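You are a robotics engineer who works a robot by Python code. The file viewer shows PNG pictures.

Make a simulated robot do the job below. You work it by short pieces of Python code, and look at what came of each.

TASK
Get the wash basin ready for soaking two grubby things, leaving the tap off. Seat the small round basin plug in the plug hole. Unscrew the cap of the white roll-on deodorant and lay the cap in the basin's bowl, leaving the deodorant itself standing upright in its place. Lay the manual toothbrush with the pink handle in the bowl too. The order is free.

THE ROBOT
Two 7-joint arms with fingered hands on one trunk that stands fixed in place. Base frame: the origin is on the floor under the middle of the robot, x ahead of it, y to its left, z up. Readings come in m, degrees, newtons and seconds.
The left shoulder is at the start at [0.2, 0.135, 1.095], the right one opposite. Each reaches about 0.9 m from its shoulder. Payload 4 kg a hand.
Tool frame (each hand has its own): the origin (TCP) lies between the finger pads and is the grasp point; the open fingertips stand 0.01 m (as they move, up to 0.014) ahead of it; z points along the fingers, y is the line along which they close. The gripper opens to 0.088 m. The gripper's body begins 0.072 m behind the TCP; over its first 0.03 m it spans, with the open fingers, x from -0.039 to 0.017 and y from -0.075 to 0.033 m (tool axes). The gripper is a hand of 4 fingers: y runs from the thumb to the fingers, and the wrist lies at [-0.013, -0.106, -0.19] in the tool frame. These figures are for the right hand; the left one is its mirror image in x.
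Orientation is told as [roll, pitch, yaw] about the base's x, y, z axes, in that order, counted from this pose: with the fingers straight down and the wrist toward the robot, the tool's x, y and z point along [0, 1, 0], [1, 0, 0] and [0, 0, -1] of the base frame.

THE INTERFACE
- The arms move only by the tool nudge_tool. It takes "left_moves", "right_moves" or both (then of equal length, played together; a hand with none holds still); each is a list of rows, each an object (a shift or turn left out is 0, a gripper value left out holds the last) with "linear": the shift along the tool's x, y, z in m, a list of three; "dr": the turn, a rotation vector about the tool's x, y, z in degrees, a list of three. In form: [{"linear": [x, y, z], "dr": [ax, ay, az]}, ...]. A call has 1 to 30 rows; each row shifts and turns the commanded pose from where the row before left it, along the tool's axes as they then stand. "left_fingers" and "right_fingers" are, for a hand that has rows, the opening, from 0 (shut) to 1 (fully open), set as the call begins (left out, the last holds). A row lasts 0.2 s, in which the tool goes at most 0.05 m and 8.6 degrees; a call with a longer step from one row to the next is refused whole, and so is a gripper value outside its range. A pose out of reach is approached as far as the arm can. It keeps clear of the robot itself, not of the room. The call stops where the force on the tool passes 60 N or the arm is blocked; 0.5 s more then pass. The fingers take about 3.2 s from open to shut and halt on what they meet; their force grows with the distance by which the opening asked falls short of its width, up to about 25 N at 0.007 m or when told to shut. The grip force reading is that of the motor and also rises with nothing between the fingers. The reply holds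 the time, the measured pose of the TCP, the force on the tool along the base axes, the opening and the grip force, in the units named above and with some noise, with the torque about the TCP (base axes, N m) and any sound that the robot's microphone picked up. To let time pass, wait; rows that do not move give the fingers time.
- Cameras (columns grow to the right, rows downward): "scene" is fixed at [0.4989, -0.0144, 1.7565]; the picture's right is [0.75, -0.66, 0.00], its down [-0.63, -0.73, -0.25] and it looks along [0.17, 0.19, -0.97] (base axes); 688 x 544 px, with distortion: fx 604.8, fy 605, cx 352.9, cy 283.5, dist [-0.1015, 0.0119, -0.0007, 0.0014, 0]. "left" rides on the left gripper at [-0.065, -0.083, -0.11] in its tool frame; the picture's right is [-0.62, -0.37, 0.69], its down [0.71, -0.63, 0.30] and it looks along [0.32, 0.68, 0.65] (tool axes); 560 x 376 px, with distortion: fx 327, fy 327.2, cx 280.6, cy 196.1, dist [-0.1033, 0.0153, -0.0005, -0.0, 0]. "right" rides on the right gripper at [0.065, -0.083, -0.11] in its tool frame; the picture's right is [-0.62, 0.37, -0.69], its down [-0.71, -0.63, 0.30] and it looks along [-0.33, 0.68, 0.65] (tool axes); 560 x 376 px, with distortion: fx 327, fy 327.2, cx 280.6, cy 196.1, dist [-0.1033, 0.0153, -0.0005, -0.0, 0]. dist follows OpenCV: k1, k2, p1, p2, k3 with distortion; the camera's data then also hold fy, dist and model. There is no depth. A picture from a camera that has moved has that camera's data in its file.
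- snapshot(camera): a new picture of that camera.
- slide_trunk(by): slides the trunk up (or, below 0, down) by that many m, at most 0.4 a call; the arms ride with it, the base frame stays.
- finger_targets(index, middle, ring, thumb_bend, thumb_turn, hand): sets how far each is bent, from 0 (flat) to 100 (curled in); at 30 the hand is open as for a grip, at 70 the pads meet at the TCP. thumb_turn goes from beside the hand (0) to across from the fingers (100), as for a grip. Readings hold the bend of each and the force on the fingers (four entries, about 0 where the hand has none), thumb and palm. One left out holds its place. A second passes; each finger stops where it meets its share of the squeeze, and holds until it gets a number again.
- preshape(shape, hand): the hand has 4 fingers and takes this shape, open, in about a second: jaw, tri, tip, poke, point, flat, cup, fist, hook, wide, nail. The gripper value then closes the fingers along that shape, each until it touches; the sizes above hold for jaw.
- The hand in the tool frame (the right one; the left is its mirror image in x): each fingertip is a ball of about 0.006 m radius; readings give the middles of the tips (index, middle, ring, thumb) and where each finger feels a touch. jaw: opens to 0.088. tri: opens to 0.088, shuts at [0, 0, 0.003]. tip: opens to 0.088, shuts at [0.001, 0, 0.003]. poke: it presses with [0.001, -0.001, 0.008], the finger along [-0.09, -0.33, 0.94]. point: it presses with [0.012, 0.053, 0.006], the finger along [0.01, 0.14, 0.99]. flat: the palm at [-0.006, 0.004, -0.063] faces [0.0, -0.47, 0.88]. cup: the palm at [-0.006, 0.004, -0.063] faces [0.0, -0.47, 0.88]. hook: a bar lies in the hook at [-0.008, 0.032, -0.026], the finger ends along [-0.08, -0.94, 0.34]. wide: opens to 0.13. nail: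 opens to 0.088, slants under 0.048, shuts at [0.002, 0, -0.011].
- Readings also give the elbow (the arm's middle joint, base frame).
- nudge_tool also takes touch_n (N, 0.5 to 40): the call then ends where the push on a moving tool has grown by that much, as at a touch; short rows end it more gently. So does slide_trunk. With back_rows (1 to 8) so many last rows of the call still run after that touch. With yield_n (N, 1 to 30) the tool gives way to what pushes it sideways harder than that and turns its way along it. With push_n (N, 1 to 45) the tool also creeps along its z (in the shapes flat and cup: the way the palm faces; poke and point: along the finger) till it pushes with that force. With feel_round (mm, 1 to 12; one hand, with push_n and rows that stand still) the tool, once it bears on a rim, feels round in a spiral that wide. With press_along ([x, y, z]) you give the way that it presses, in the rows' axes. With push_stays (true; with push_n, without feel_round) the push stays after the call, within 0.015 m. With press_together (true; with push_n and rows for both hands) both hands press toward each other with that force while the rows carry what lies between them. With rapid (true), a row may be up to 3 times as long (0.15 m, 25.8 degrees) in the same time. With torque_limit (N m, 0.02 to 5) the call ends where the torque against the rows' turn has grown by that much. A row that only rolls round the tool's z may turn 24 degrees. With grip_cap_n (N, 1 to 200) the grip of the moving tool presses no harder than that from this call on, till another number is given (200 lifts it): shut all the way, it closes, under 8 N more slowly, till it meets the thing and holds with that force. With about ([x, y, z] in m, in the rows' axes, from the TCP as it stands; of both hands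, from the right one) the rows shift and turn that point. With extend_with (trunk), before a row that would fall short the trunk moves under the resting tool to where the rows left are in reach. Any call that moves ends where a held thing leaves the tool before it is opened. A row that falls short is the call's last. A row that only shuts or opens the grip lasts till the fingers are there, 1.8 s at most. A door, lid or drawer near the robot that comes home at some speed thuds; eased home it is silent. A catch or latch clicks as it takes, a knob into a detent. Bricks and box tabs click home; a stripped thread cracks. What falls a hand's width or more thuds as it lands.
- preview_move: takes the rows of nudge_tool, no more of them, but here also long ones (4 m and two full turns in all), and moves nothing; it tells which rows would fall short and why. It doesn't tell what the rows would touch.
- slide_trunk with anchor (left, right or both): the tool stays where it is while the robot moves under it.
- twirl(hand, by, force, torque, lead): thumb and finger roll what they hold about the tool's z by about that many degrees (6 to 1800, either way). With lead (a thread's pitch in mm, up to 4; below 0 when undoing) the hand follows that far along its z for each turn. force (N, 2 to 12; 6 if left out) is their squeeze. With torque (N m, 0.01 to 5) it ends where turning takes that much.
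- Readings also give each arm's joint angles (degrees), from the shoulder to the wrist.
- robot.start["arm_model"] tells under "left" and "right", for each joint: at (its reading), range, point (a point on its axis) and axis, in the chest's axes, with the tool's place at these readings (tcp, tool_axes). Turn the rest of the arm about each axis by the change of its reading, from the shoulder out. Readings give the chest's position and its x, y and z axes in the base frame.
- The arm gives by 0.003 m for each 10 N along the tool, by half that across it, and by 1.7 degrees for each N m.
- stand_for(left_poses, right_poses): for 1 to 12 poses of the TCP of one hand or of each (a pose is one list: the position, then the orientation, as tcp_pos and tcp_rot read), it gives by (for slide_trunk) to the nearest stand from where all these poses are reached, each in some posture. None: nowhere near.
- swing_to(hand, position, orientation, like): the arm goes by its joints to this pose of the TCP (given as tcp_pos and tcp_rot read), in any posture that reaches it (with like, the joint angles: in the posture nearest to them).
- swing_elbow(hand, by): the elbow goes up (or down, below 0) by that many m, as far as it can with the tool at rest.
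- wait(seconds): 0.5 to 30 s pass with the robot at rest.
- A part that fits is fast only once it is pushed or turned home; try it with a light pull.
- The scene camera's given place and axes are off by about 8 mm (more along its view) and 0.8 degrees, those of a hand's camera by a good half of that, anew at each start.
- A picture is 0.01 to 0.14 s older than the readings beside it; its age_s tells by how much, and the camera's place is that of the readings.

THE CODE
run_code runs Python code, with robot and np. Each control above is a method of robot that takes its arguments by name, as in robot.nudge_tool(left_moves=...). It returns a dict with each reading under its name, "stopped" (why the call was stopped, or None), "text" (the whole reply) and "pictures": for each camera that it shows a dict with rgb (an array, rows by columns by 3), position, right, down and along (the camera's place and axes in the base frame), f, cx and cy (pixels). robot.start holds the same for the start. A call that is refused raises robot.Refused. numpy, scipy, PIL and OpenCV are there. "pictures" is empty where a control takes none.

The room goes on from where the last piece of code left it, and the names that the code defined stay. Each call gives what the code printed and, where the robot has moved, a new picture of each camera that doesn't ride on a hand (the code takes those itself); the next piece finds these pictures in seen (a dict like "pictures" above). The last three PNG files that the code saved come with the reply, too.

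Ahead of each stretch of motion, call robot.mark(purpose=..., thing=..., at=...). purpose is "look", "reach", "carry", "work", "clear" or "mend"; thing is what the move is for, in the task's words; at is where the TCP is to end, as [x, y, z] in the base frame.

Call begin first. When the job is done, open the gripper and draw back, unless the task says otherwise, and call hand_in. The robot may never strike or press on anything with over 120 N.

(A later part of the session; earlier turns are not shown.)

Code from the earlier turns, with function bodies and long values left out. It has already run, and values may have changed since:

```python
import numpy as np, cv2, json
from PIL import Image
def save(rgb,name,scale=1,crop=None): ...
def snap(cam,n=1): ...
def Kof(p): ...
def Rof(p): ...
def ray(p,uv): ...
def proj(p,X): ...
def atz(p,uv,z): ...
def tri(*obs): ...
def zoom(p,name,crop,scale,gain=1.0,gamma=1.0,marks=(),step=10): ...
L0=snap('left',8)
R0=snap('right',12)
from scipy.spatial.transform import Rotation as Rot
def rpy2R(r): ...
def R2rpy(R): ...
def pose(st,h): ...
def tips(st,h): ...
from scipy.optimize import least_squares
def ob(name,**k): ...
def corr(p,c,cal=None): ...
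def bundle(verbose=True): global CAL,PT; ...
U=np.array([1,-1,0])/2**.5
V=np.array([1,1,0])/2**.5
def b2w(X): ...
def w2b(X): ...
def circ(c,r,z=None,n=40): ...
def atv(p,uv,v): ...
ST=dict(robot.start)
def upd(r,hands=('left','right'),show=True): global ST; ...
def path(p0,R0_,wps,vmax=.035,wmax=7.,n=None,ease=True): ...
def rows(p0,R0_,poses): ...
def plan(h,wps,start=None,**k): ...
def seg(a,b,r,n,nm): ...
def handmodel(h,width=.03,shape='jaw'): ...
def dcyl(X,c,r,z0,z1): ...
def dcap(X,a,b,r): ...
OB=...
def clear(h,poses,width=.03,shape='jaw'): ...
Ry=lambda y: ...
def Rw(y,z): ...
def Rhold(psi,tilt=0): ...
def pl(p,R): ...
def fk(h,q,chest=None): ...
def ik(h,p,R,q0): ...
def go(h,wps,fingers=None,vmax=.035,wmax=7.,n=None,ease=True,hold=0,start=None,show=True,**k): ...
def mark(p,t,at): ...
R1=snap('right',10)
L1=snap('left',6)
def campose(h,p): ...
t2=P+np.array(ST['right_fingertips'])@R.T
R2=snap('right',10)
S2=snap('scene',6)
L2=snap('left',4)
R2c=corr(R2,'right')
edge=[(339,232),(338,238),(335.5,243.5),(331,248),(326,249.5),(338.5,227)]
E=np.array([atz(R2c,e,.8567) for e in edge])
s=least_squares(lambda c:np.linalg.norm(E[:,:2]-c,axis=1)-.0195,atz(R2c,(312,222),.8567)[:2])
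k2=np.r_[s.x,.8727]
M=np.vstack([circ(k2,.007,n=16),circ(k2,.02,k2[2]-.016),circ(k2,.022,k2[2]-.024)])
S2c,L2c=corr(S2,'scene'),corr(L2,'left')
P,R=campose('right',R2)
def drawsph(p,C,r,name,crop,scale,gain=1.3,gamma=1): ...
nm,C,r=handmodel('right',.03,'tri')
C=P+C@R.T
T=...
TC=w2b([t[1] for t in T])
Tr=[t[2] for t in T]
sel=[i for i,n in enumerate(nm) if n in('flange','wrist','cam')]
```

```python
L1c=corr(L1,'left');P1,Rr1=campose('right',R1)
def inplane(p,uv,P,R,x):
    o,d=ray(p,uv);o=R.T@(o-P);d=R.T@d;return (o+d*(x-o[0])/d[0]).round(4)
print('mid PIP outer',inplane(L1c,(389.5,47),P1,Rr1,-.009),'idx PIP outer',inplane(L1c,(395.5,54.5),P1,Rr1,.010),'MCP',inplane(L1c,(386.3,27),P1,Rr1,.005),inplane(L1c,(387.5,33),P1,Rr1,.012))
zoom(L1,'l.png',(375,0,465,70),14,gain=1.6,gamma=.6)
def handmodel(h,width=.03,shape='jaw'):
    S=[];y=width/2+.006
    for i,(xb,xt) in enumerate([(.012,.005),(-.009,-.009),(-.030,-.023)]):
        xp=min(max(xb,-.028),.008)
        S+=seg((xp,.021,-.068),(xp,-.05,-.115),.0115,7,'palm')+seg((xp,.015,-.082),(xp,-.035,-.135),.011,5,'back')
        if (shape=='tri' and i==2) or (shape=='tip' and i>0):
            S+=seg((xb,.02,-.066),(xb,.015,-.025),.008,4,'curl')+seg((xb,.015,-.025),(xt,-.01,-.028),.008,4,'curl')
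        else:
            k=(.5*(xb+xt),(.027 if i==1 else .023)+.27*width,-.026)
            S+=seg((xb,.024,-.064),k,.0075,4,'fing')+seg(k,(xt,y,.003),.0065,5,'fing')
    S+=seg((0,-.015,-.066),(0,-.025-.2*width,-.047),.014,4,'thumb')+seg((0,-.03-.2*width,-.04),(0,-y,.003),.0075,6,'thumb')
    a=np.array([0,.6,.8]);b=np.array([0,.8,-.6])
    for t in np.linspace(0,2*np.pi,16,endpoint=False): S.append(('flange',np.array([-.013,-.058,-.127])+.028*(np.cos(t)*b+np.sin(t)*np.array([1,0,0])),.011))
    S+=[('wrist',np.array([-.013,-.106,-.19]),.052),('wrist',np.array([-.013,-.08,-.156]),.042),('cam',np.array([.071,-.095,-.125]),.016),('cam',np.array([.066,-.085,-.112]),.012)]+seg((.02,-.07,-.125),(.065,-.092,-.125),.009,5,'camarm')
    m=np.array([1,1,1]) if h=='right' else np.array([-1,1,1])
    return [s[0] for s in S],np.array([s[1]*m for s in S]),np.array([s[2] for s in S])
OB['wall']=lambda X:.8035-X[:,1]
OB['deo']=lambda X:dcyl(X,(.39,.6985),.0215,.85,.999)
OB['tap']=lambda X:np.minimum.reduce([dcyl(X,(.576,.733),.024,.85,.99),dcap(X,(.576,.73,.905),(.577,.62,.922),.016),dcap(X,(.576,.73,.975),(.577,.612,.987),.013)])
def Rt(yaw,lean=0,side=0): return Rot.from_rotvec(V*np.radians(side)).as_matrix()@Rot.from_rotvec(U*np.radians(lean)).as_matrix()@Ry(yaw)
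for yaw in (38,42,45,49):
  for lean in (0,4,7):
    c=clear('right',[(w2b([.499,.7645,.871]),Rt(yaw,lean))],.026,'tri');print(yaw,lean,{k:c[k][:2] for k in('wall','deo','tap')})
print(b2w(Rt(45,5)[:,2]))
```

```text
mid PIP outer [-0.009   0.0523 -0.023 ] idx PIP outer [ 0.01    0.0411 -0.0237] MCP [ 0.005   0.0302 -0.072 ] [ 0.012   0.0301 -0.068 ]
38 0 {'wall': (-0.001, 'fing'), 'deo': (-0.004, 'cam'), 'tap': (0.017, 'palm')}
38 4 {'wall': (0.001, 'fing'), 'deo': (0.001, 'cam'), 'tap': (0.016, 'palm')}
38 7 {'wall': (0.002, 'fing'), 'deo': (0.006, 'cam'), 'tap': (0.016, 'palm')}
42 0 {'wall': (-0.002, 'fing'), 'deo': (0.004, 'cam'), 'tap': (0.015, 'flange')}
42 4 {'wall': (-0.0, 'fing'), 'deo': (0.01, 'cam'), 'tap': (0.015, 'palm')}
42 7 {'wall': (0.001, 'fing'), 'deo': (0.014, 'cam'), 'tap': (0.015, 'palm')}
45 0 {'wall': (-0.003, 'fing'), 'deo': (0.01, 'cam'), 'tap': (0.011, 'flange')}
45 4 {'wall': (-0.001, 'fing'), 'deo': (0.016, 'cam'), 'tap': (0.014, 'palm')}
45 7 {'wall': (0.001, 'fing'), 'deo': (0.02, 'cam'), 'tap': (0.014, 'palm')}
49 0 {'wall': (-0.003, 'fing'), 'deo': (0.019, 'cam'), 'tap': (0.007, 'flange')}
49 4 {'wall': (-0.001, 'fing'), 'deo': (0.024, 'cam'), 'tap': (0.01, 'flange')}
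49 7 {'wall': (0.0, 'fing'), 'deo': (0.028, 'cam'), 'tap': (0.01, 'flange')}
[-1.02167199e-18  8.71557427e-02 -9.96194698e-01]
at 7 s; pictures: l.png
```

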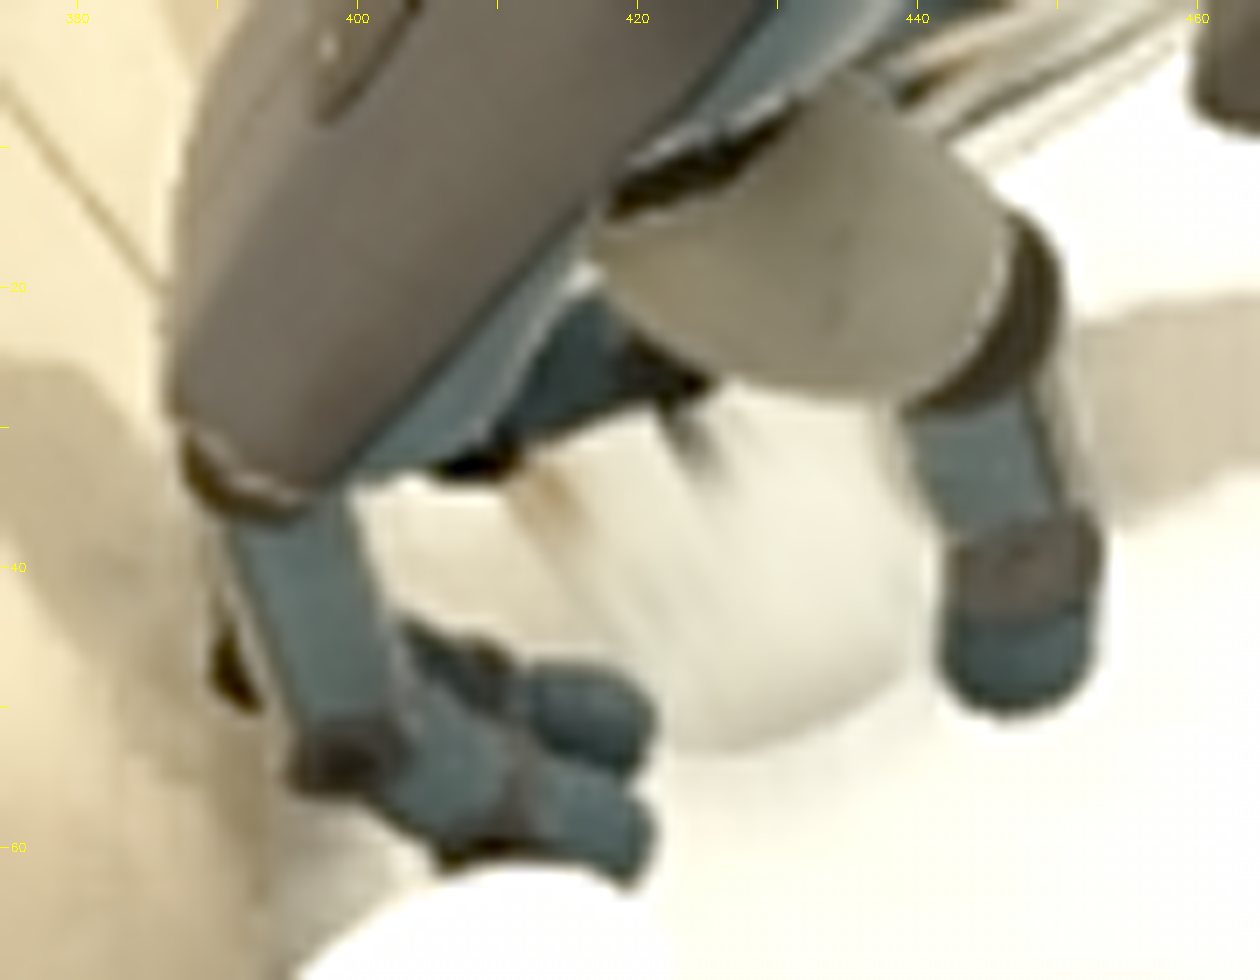

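```python
_hm=handmodel
def handmodel(h,width=.03,shape='jaw'):
    S=[];y=width/2+.006
    for i,(xb,xt) in enumerate([(.012,.006),(-.009,-.008),(-.030,-.023)]):
        xp=min(max(xb,-.028),.008)
        S+=seg((xp,.021,-.068),(xp,-.05,-.115),.0115,7,'palm')+seg((xp,.015,-.082),(xp,-.035,-.135),.011,5,'back')
        if (shape=='tri' and i==2) or (shape=='tip' and i>0):
            S+=seg((xb,.02,-.066),(xb,.02,-.022),.008,4,'curl')+seg((xb,.02,-.022),(xt,-.01,-.028),.008,4,'curl')
        else:
            k=(.5*(xb+xt),np.interp(width,[0,.031,.088],[.036,.045,.055] if i==1 else [.026,.034,.045]),-.027)
            S+=seg((xb,.024,-.064),k,.007,4,'fing')+seg(k,(xt,y,.003),.0065,5,'fing')
    S+=seg((0,-.015,-.066),(0,-.025-.15*width,-.047),.014,4,'thumb')+seg((0,-.03-.15*width,-.04),(0,-y,.003),.0075,6,'thumb')
    a=np.array([0,.6,.8]);b=np.array([0,.8,-.6])
    for t in np.linspace(0,2*np.pi,16,endpoint=False): S.append(('flange',np.array([-.013,-.058,-.127])+.028*(np.cos(t)*b+np.sin(t)*np.array([1,0,0])),.011))
    S+=[('wrist',np.array([-.013,-.106,-.19]),.052),('wrist',np.array([-.013,-.08,-.156]),.042),('cam',np.array([.071,-.095,-.125]),.016),('cam',np.array([.066,-.085,-.112]),.012)]+seg((.02,-.07,-.125),(.065,-.092,-.125),.009,5,'camarm')
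    m=np.array([1,1,1]) if h=='right' else np.array([-1,1,1])
    return [s[0] for s in S],np.array([s[1]*m for s in S]),np.array([s[2] for s in S])
for yaw in (35,38,41,45):
    T=k2-.031*Ry(yaw)[:,1];T[2]=.871
    print(yaw,b2w(T).round(4),clear('right',[(T,Ry(yaw))],.08,'tri'))
T=k2-.031*Ry(39)[:,1];T[2]=.892
wp=[(w2b([.478,.709,.892]),Ry(43.5)),(T,Ry(39))]
ps,rw=plan('right',wp,n=8);print(clear('right',ps,.08,'tri'))
```

```text
35 [0.4936 0.7339 0.871 ] {'wall': (0.011, 'fing', 0), 'deo': (0.01, 'cam', 0), 'cup': (0.06, 'palm', 0), 'brush': (0.111, 'palm', 0), 'tap': (0.018, 'palm', 0), 'basin': (0.011, 'thumb', 0)}
38 [0.4952 0.7336 0.871 ] {'wall': (0.011, 'fing', 0), 'deo': (0.017, 'cam', 0), 'cup': (0.061, 'palm', 0), 'brush': (0.112, 'palm', 0), 'tap': (0.017, 'palm', 0), 'basin': (0.011, 'thumb', 0)}
41 [0.4968 0.7335 0.871 ] {'wall': (0.01, 'fing', 0), 'deo': (0.024, 'cam', 0), 'cup': (0.062, 'palm', 0), 'brush': (0.112, 'palm', 0), 'tap': (0.016, 'palm', 0), 'basin': (0.011, 'thumb', 0)}
45 [0.499  0.7334 0.871 ] {'wall': (0.01, 'fing', 0), 'deo': (0.033, 'cam', 0), 'cup': (0.063, 'palm', 0), 'brush': (0.113, 'palm', 0), 'tap': (0.014, 'palm', 0), 'basin': (0.011, 'thumb', 0)}
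{'wall': (0.011, 'fing', 7), 'deo': (0.02, 'cam', 7), 'cup': (0.039, 'fing', 0), 'brush': (0.096, 'fing', 1), 'tap': (0.016, 'palm', 7), 'basin': (0.02, 'thumb', 0)}
at 7 s; pictures: none, as the robot has not moved
```

```python
T=k2-.031*Ry(40)[:,1];T[2]=.890
mark('mend','small round basin plug',T)
go('right',[(w2b([.476,.706,.890]),Ry(44)),(T,Ry(40))],fingers=.9,n=8,hold=1,start=campose('right',R2))
R3=snap('right',10);L3=snap('left',4)
P,R=campose('right',R3);print(b2w(P),R2rpy(R));t3=P+np.array(ST['right_fingertips'])@R.T
zoom(R3,'r.png',(210,150,410,305),7,gain=5,gamma=.7,marks=proj(corr(R3,'right'),np.vstack([t3,M])))
zoom(L3,'l.png',(340,0,500,120),7,gain=1.3,gamma=.7)
```

```text
t 8.6 stopped: None
   right_tcp_pos: [0.8668, 0.1692, 0.8899]
   right_tcp_rot: [0.1, 0.5, 39.9]
   right_contact_force: [-0.2, 0.2, 0.5]
   right_ft_torque: [0.05, 0.01, 0.0]
   right_width: 0.0798
   right_grip_force: 0.0
   right_shape: tri
   right_bend: [33.0, 34.0, 95.0, 34.0, 98.0]
   right_finger forces: [0.0, 0.1, 0.0, 0.0, 0.0, 0.0]
   right_fingertips: [[0.007, 0.0457, 0.004], [-0.0073, 0.0447, 0.0024], [-0.0206, -0.007, -0.046], [0.0001, -0.0456, 0.002]]
   right_joint angles: [-17.6, 65.2, 7.3, 55.8, 13.8, 25.4, -32.0]
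   right_elbow: [0.5254, -0.0274, 1.2138]
   right joints allow a turn about the tool's z of: [80.0, -30.0]
   chest position: [0.2019, 0.0004, 1.0947]
uvz [0.4933 0.7326 0.8899]
[0.49410083 0.73142546 0.88950428] [ 0.11271895  0.40607835 40.03094431]
at 9 s; pictures: scene, r.png, l.png
```

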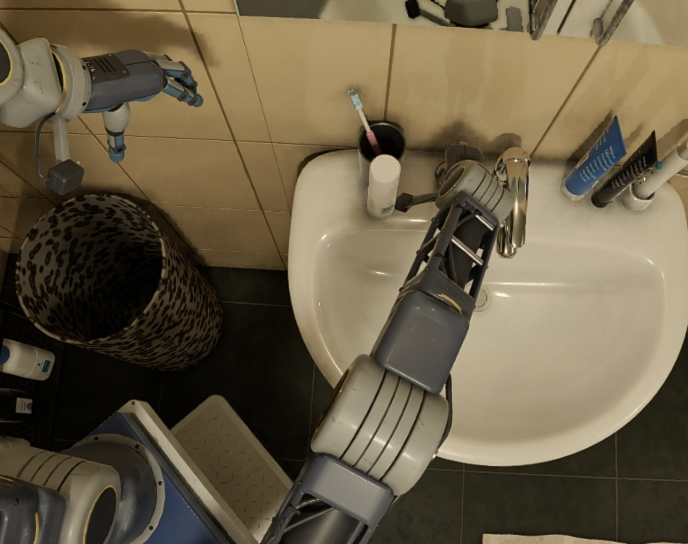

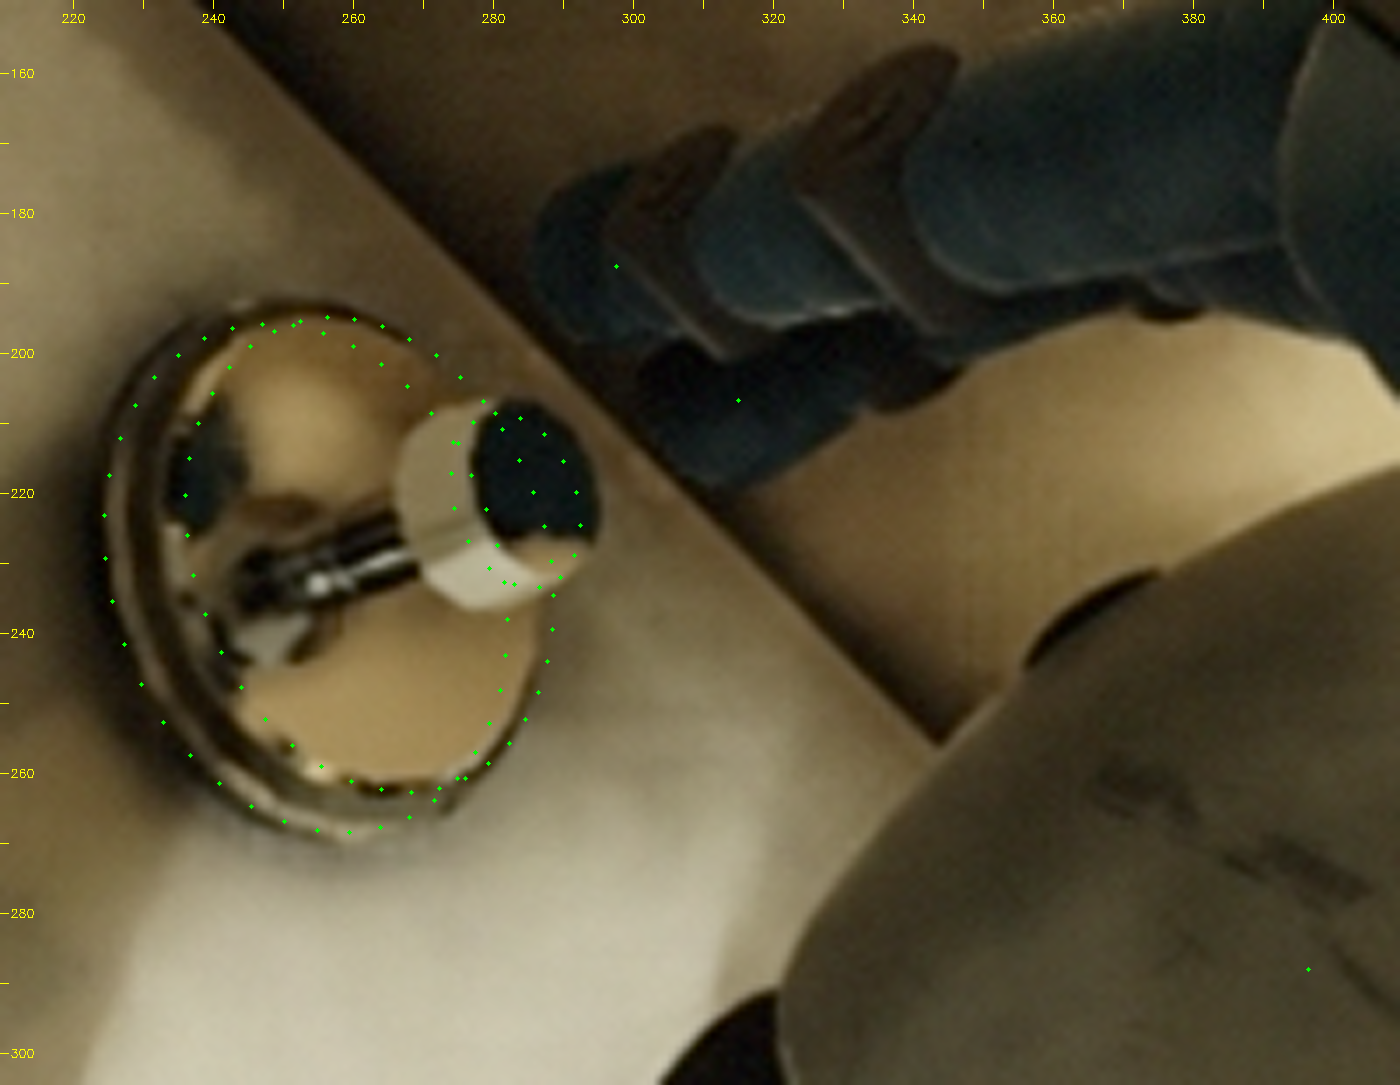

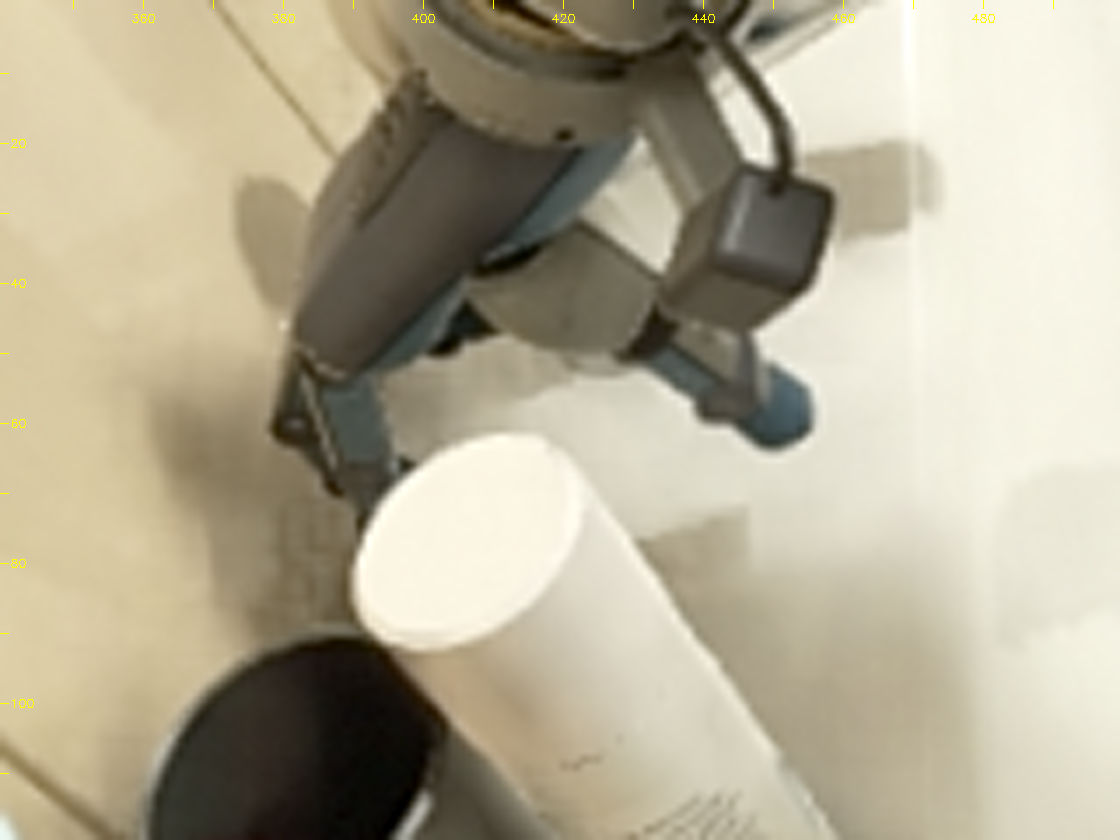

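```python
R3c=corr(R3,'right');R1c=corr(R1,'right')
lines=[(R1c,(213,141)),(R1c,(240,171)),(R1c,(268,202)),(R1c,(328,267)),(R2c,(262,104)),(R2c,(315,168)),(R2c,(358,225)),(R3c,(237.5,150)),(R3c,(280,194)),(R3c,(343,255.5))]
for z in (.845,.85,.855): print(z,[round(b2w(atz(p,uv,z))[1],4) for p,uv in lines])
for z in (.871,.874,.877):
    X=atz(R3c,(286.2,219.5),z);print(z,b2w(X).round(4),(R.T@(X-P)).round(4))
print(tri((R1c,(80.5,180)),(R2c,(128,112))),tri((R1c,(66.5,198.5)),(R2c,(97.5,151))))
for X in (tri((R1c,(80.5,180)),(R2c,(128,112)))[0],tri((R1c,(66.5,198.5)),(R2c,(97.5,151)))[0]): print(np.linalg.norm((X-PT['captop'])[:2]))
X=atz(R3c,(259.5,228),.8575);print('disc',b2w(X),(R.T@(X-P)).round(4))
```

```text
0.845 [np.float64(0.806), np.float64(0.806), np.float64(0.806), np.float64(0.8073), np.float64(0.8088), np.float64(0.8111), np.float64(0.8096), np.float64(0.8055), np.float64(0.8046), np.float64(0.806)]
0.85 [np.float64(0.8012), np.float64(0.8012), np.float64(0.8012), np.float64(0.8024), np.float64(0.8018), np.float64(0.8041), np.float64(0.8026), np.float64(0.8005), np.float64(0.7997), np.float64(0.801)]
0.855 [np.float64(0.7963), np.float64(0.7964), np.float64(0.7964), np.float64(0.7976), np.float64(0.7948), np.float64(0.797), np.float64(0.7955), np.float64(0.7955), np.float64(0.7947), np.float64(0.796)]
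0.871 [0.5014 0.7681 0.871 ] [-0.0042  0.0373  0.0182]
0.874 [0.4994 0.7654 0.874 ] [-0.0024  0.0344  0.0153]
0.877 [0.4974 0.7627 0.877 ] [-0.0006  0.0315  0.0123]
(array([0.754 , 0.2008, 0.907 ]), [0.0002, 0.0002]) (array([0.7536, 0.2002, 0.8837]), [0.0001, 0.0001])
0.023255817898703953
0.023969133021992668
disc [0.49579129 0.76150899 0.8575    ] [0.0009 0.0303 0.0318]
at 9 s; pictures: none, as the robot has not moved
```

```python
T=P+R@np.array([-.001,.002,0]);T[2]=.8738
mark('reach','small round basin plug',T)
r=go('right',[(T,R)],n=3,start=(P,R),touch_n=3)
R4=snap('right',6)
zoom(R4,'l.png',(210,150,410,305),6,gain=5,gamma=.7)
print(r['stopped'])
```

```text
t 9.8 stopped: None
   right_tcp_pos: [0.8686, 0.1693, 0.8743]
   right_tcp_rot: [-0.1, 0.4, 39.9]
   right_contact_force: [-0.3, -0.5, 0.0]
   right_ft_torque: [0.01, -0.01, 0.0]
   right_width: 0.0798
   right_grip_force: 0.0
   right_shape: tri
   right_bend: [33.0, 34.0, 95.0, 34.0, 98.0]
   right_finger forces: [0.1, 0.1, 0.0, 0.1, 0.0, 0.0]
   right_fingertips: [[0.007, 0.0457, 0.004], [-0.0073, 0.0447, 0.0024], [-0.0206, -0.007, -0.046], [0.0001, -0.0456, 0.002]]
   right_joint angles: [-17.6, 67.2, 7.6, 54.5, 13.7, 24.7, -32.4]
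   right_elbow: [0.529, -0.0248, 1.1985]
   right joints allow a turn about the tool's z of: [70.0, -30.0]
   chest position: [0.2019, 0.0004, 1.0947]
uvz [0.4945 0.7339 0.8743]
None
at 10 s; pictures: scene, l.png
```

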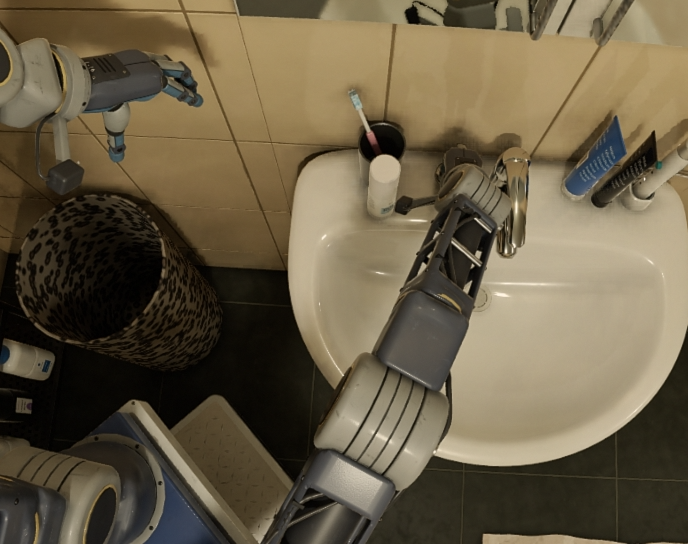

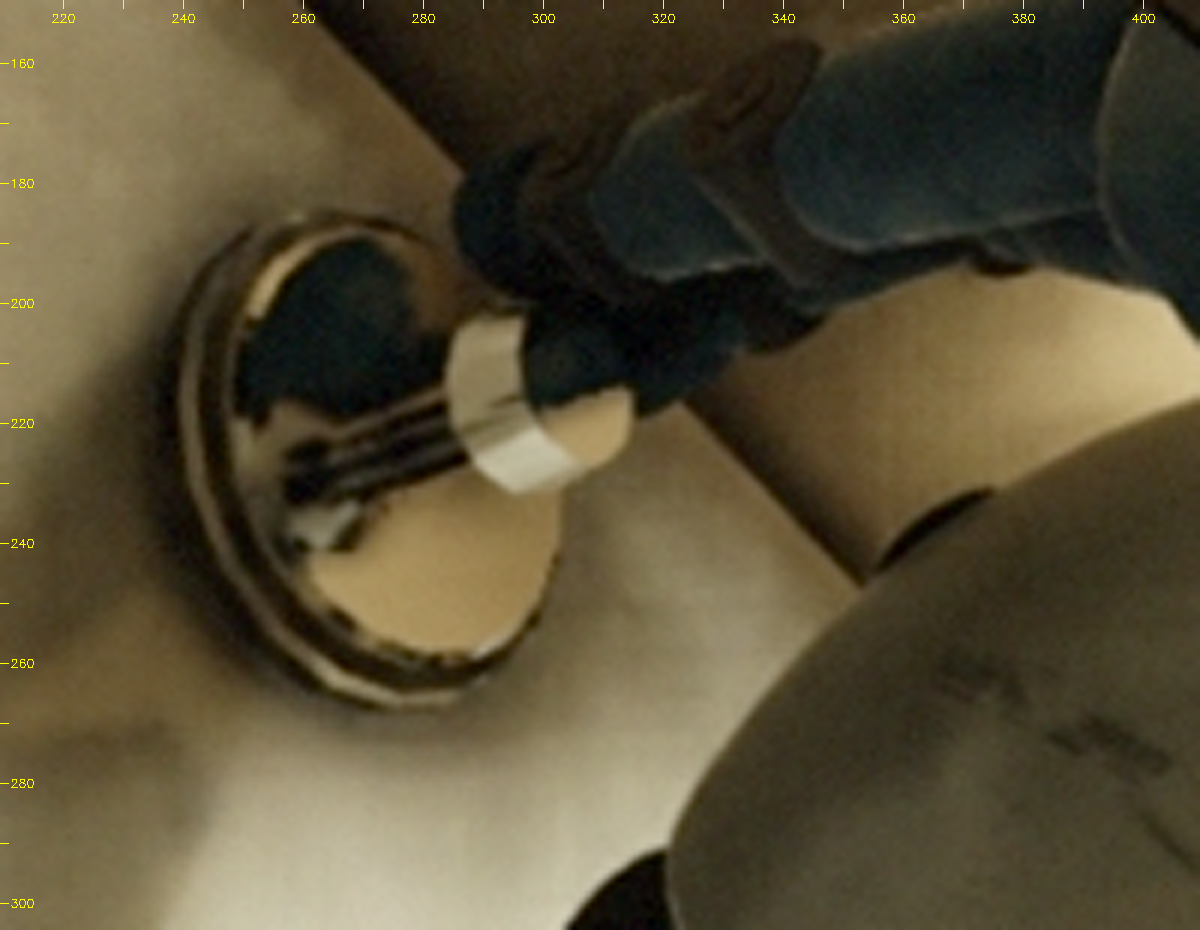

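```python
def grip(h,f,n=1,**k): return upd(robot.nudge_tool(**{h+'_moves':[{'linear':[0,0,0]}]*n,h+'_fingers':f},**k),(h,))
grip('right',.24,3,grip_cap_n=9)
R5=snap('right',8);L5=snap('left',4)
P,R=campose('right',R5);print(b2w(P),R2rpy(R));t5=P+np.array(ST['right_fingertips'])@R.T
zoom(R5,'r.png',(190,180,390,335),7,gain=5,gamma=.7,marks=proj(corr(R5,'right'),t5))
zoom(L5,'l.png',(380,30,480,120),9,gain=1.3,gamma=.7)
```

```text
t 11.6 stopped: None
   right_tcp_pos: [0.8686, 0.1691, 0.8741]
   right_tcp_rot: [0.0, 0.5, 39.9]
   right_contact_force: [0.4, 0.4, 0.0]
   right_mean force: [0.02, 0.17, -0.15]
   right_ft_torque: [-0.02, -0.01, 0.0]
   right_width: 0.0198
   right_grip_force: 0.0
   right_shape: tri
   right_bend: [60.0, 61.0, 95.0, 61.0, 100.0]
   right_finger forces: [0.0, 0.0, 0.1, 0.0, 0.0, 0.0]
   right_fingertips: [[0.007, 0.0166, 0.0033], [-0.0068, 0.0165, 0.0022], [-0.0206, -0.007, -0.046], [0.0002, -0.0171, 0.0033]]
   right_joint angles: [-17.6, 67.2, 7.5, 54.4, 13.7, 24.7, -32.3]
   right_elbow: [0.529, -0.0248, 1.1985]
   right joints allow a turn about the tool's z of: [70.0, -30.0]
   chest position: [0.2019, 0.0004, 1.0947]
[0.49520436 0.73459203 0.87401495] [2.55077677e-02 3.28099738e-01 4.01348807e+01]
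at 12 s; pictures: scene, r.png, l.png
```

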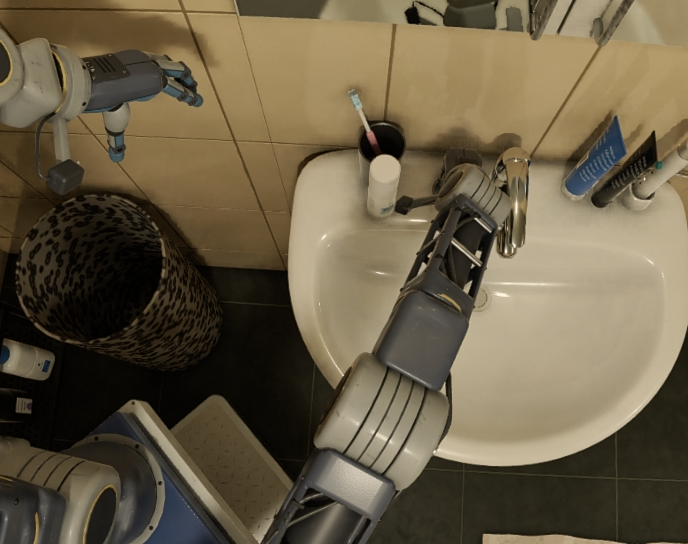

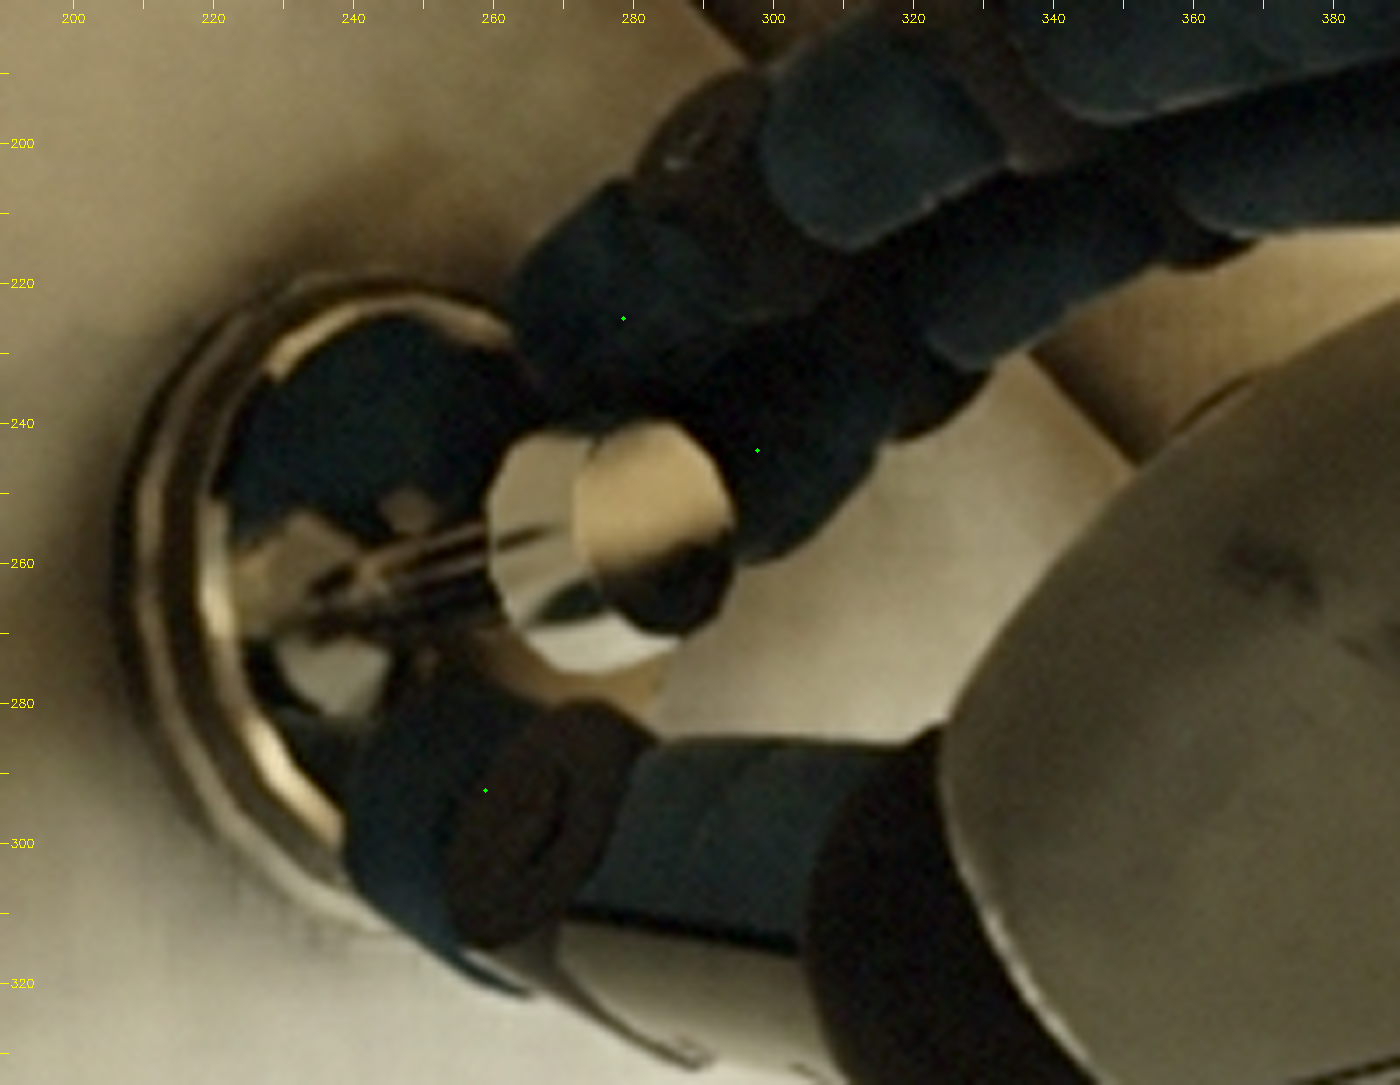

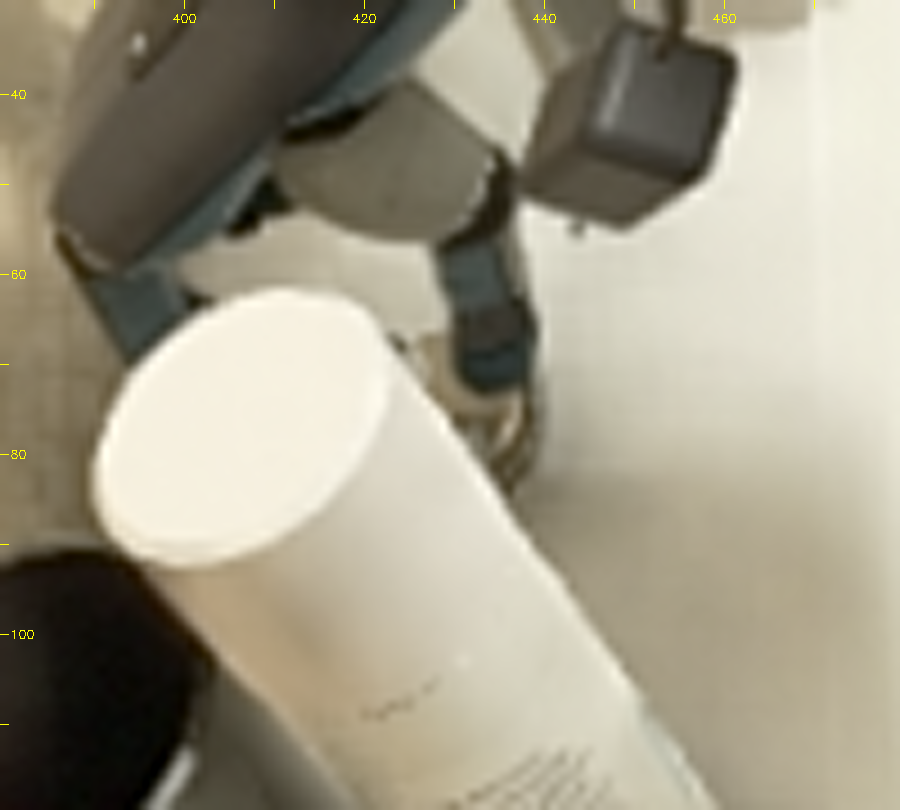

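```python
R5c=corr(R5,'right')
a=inplane(R5c,(283,255),P,R,0);b=inplane(R5c,(270.5,259),P,R,0);print(a,b)
if a[2]<.001 and b[2]>.003:
    grip('right',0,3,grip_cap_n=9)
    R6=snap('right',8)
    P,R=campose('right',R6);t6=P+np.array(ST['right_fingertips'])@R.T
    zoom(R6,'r.png',(190,190,390,345),7,gain=5,gamma=.7,marks=proj(corr(R6,'right'),t6))
```

```text
[ 0.      0.0028 -0.0006] [0.     0.0023 0.0074]
t 13.3 stopped: None
   right_tcp_pos: [0.8686, 0.1691, 0.874]
   right_tcp_rot: [0.0, 0.5, 39.9]
   right_contact_force: [-0.2, 0.8, 0.0]
   right_mean force: [0.05, 0.09, -0.05]
   right_ft_torque: [-0.01, 0.01, 0.02]
   right_width: 0.0093
   right_grip_force: 7.3
   right_shape: tri
   right_bend: [65.0, 66.0, 99.0, 66.0, 100.0]
   right_finger forces: [3.6, 3.2, 0.0, 0.0, 6.5, 0.0]
   right_fingertips: [[0.0078, 0.0113, 0.0028], [-0.0067, 0.0101, 0.0029], [-0.0208, -0.0062, -0.0515], [-0.0001, -0.0109, 0.0024]]
   right_touch: [[0.0062, 0.0078, 0.0025], [-0.0053, 0.0069, 0.0027], -, [-0.0002, -0.0047, 0.0031]]
   right_joint angles: [-17.6, 67.2, 7.5, 54.4, 13.7, 24.7, -32.3]
   right_elbow: [0.529, -0.0248, 1.1985]
   right joints allow a turn about the tool's z of: [70.0, -30.0]
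   chest position: [0.2019, 0.0004, 1.0947]
at 13 s; pictures: scene, r.png
```

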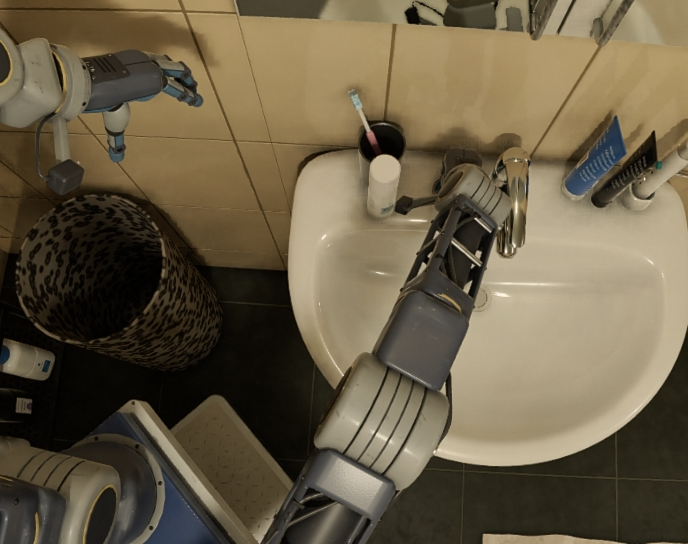

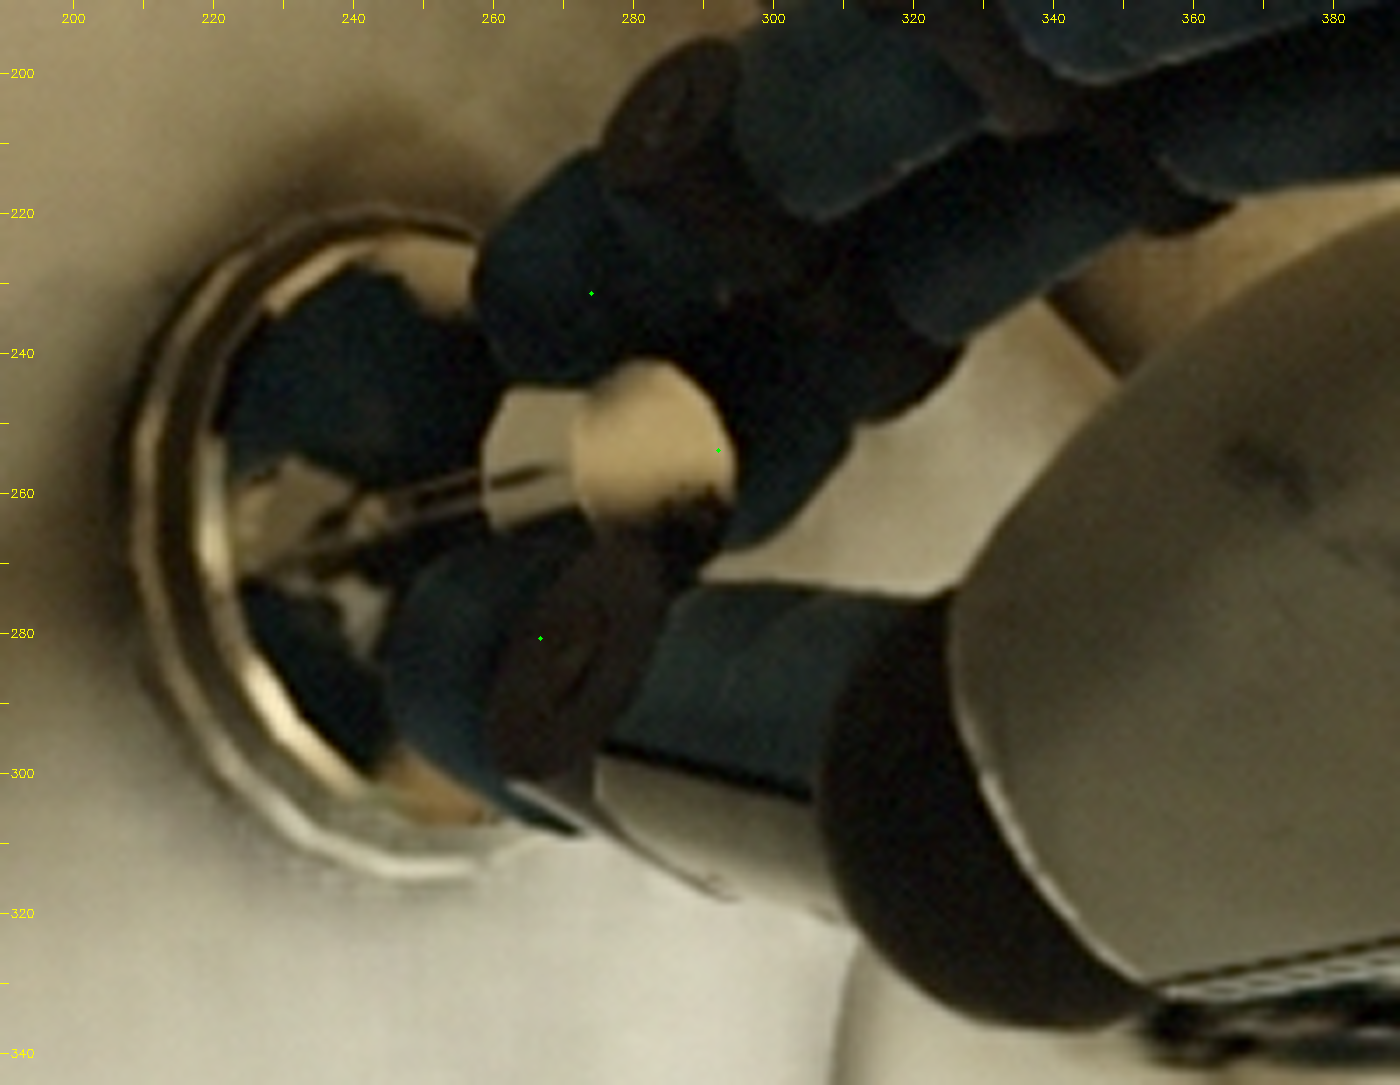

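```python
P,R=campose('right',R6)
wp=[(w2b([.492,.722,.892]),Ry(41)),(w2b([.482,.63,.895]),Ry(36)),(w2b([.495,.555,.85]),Ry(22)),(w2b([.55,.555,.795]),Ry(10)),(w2b([.572,.583,.772]),Ry(5))]
ps,rw=plan('right',wp,start=(P,R),vmax=.025);print(len(ps))
for i,p in enumerate(ps):
    c=clear('right',[p],.01,'tri');X=b2w(circ(p[0]-[0,0,.023],.022));print(i,b2w(p[0]).round(3),{k:c[k][:2] for k in('deo','tap','basin')},'plug',OB['basin'](X).min().round(3))
print(robot.preview_move(right_moves=rw)['text'])
print(clear('right',[(w2b([.573,.592,.737]),Ry(5))],.022,'tri'))
```

```text
16
0 [0.494 0.731 0.881] {'deo': (0.023, 'cam'), 'tap': (0.018, 'palm'), 'basin': (0.02, 'thumb')} plug 0.008
1 [0.492 0.721 0.892] {'deo': (0.032, 'cam'), 'tap': (0.02, 'palm'), 'basin': (0.032, 'thumb')} plug 0.019
2 [0.488 0.698 0.894] {'deo': (0.051, 'cam'), 'tap': (0.025, 'palm'), 'basin': (0.033, 'thumb')} plug 0.021
3 [0.485 0.675 0.894] {'deo': (0.056, 'palm'), 'tap': (0.036, 'curl'), 'basin': (0.034, 'thumb')} plug 0.021
4 [0.483 0.651 0.895] {'deo': (0.058, 'palm'), 'tap': (0.037, 'curl'), 'basin': (0.035, 'fing')} plug 0.022
5 [0.482 0.628 0.895] {'deo': (0.067, 'fing'), 'tap': (0.038, 'curl'), 'basin': (0.042, 'fing')} plug 0.026
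6 [0.483 0.605 0.89 ] {'deo': (0.081, 'fing'), 'tap': (0.037, 'curl'), 'basin': (0.053, 'fing')} plug 0.04
7 [0.486 0.583 0.88 ] {'deo': (0.098, 'fing'), 'tap': (0.039, 'curl'), 'basin': (0.065, 'fing')} plug 0.058
8 [0.489 0.565 0.866] {'deo': (0.115, 'fing'), 'tap': (0.044, 'palm'), 'basin': (0.071, 'fing')} plug 0.075
9 [0.497 0.555 0.847] {'deo': (0.129, 'fing'), 'tap': (0.046, 'palm'), 'basin': (0.073, 'fing')} plug 0.08
10 [0.512 0.555 0.829] {'deo': (0.141, 'fing'), 'tap': (0.044, 'palm'), 'basin': (0.072, 'fing')} plug 0.076
11 [0.53  0.555 0.813] {'deo': (0.153, 'cam'), 'tap': (0.043, 'back'), 'basin': (0.07, 'fing')} plug 0.072
12 [0.548 0.555 0.797] {'deo': (0.15, 'cam'), 'tap': (0.043, 'back'), 'basin': (0.067, 'fing')} plug 0.059
13 [0.562 0.565 0.783] {'deo': (0.138, 'cam'), 'tap': (0.042, 'back'), 'basin': (0.056, 'fing')} plug 0.046
14 [0.569 0.577 0.775] {'deo': (0.126, 'cam'), 'tap': (0.036, 'back'), 'basin': (0.042, 'fing')} plug 0.038
15 [0.572 0.583 0.772] {'deo': (0.12, 'cam'), 'tap': (0.033, 'back'), 'basin': (0.035, 'fing')} plug 0.031
every row is in reach
right fingertips at the last pose, as now bent (base frame): [[0.827, 0.016, 0.769], [0.827, 0.001, 0.769], [0.812, -0.014, 0.824], [0.806, 0.006, 0.77]]
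{'wall': (0.174, 'fing', 0), 'deo': (0.112, 'cam', 0), 'cup': (0.159, 'cam', 0), 'brush': (0.227, 'cam', 0), 'tap': (0.05, 'flange', 0), 'basin': (0.012, 'fing', 0)}
at 13 s; pictures: scene
```

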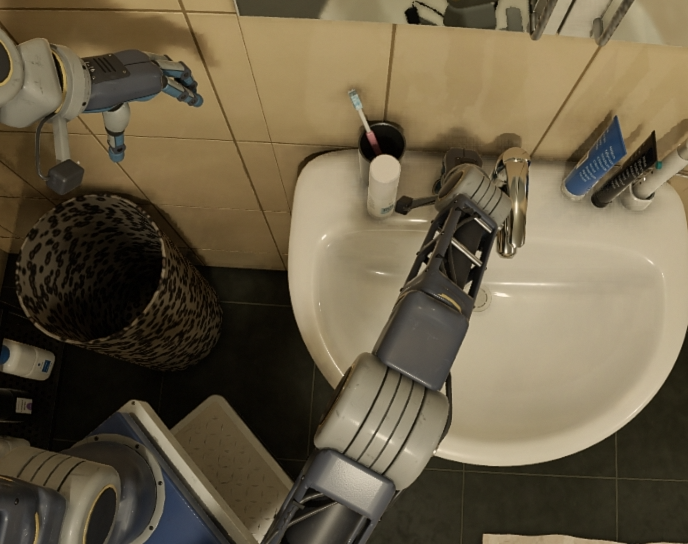

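```python
wp[-1]=(w2b([.572,.587,.777]),Ry(5))
mark('carry','small round basin plug',w2b([.573,.592,.737]))
go('right',wp,start=(P,R),vmax=.025)
R7=snap('right',10);L7=snap('left',6)
P,R=campose('right',R7);print(b2w(P),R2rpy(R))
d=PT['drain'];M=np.vstack([circ(d,.026),circ(d,.0185),d])
zoom(R7,'r.png',(130,195,330,350),7,gain=5,gamma=.7,marks=proj(corr(R7,'right'),M))
zoom(L7,'l.png',(460,0,560,100),9,gain=1.1,marks=proj(corr(L7,'left'),np.vstack([M,circ(P+R@[0,.002,.021],.0215)])))
```

```text
t 16.9 stopped: None
   right_tcp_pos: [0.8194, 0.0105, 0.7776]
   right_tcp_rot: [-0.3, -0.1, 4.5]
   right_contact_force: [0.4, -0.5, 0.9]
   right_ft_torque: [0.03, 0.01, 0.0]
   right_width: 0.0094
   right_grip_force: 9.2
   right_shape: tri
   right_bend: [65.0, 66.0, 100.0, 66.0, 100.0]
   right_finger forces: [4.3, 4.5, 0.1, 0.0, 8.2, 0.0]
   right_fingertips: [[0.0064, 0.0119, 0.0029], [-0.0082, 0.0102, 0.0029], [-0.0207, -0.0023, -0.0549], [0.0003, -0.009, 0.002]]
   right_touch: [[0.005, 0.008, 0.0038], [-0.0053, 0.0075, 0.0043], -, [-0.001, -0.006, 0.0022]]
   right_joint angles: [-14.2, 62.6, -0.7, 87.4, 37.8, -8.5, -29.9]
   right_elbow: [0.5288, -0.0531, 1.2273]
   right joints allow a turn about the tool's z of: [100.0, -100.0]
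   chest position: [0.2019, 0.0003, 1.0946]
uvz [0.572  0.5868 0.7776]
[0.57316488 0.58638698 0.77855209] [-0.15431088 -0.11191811  4.79676673]
at 17 s; pictures: scene, r.png, l.png
```

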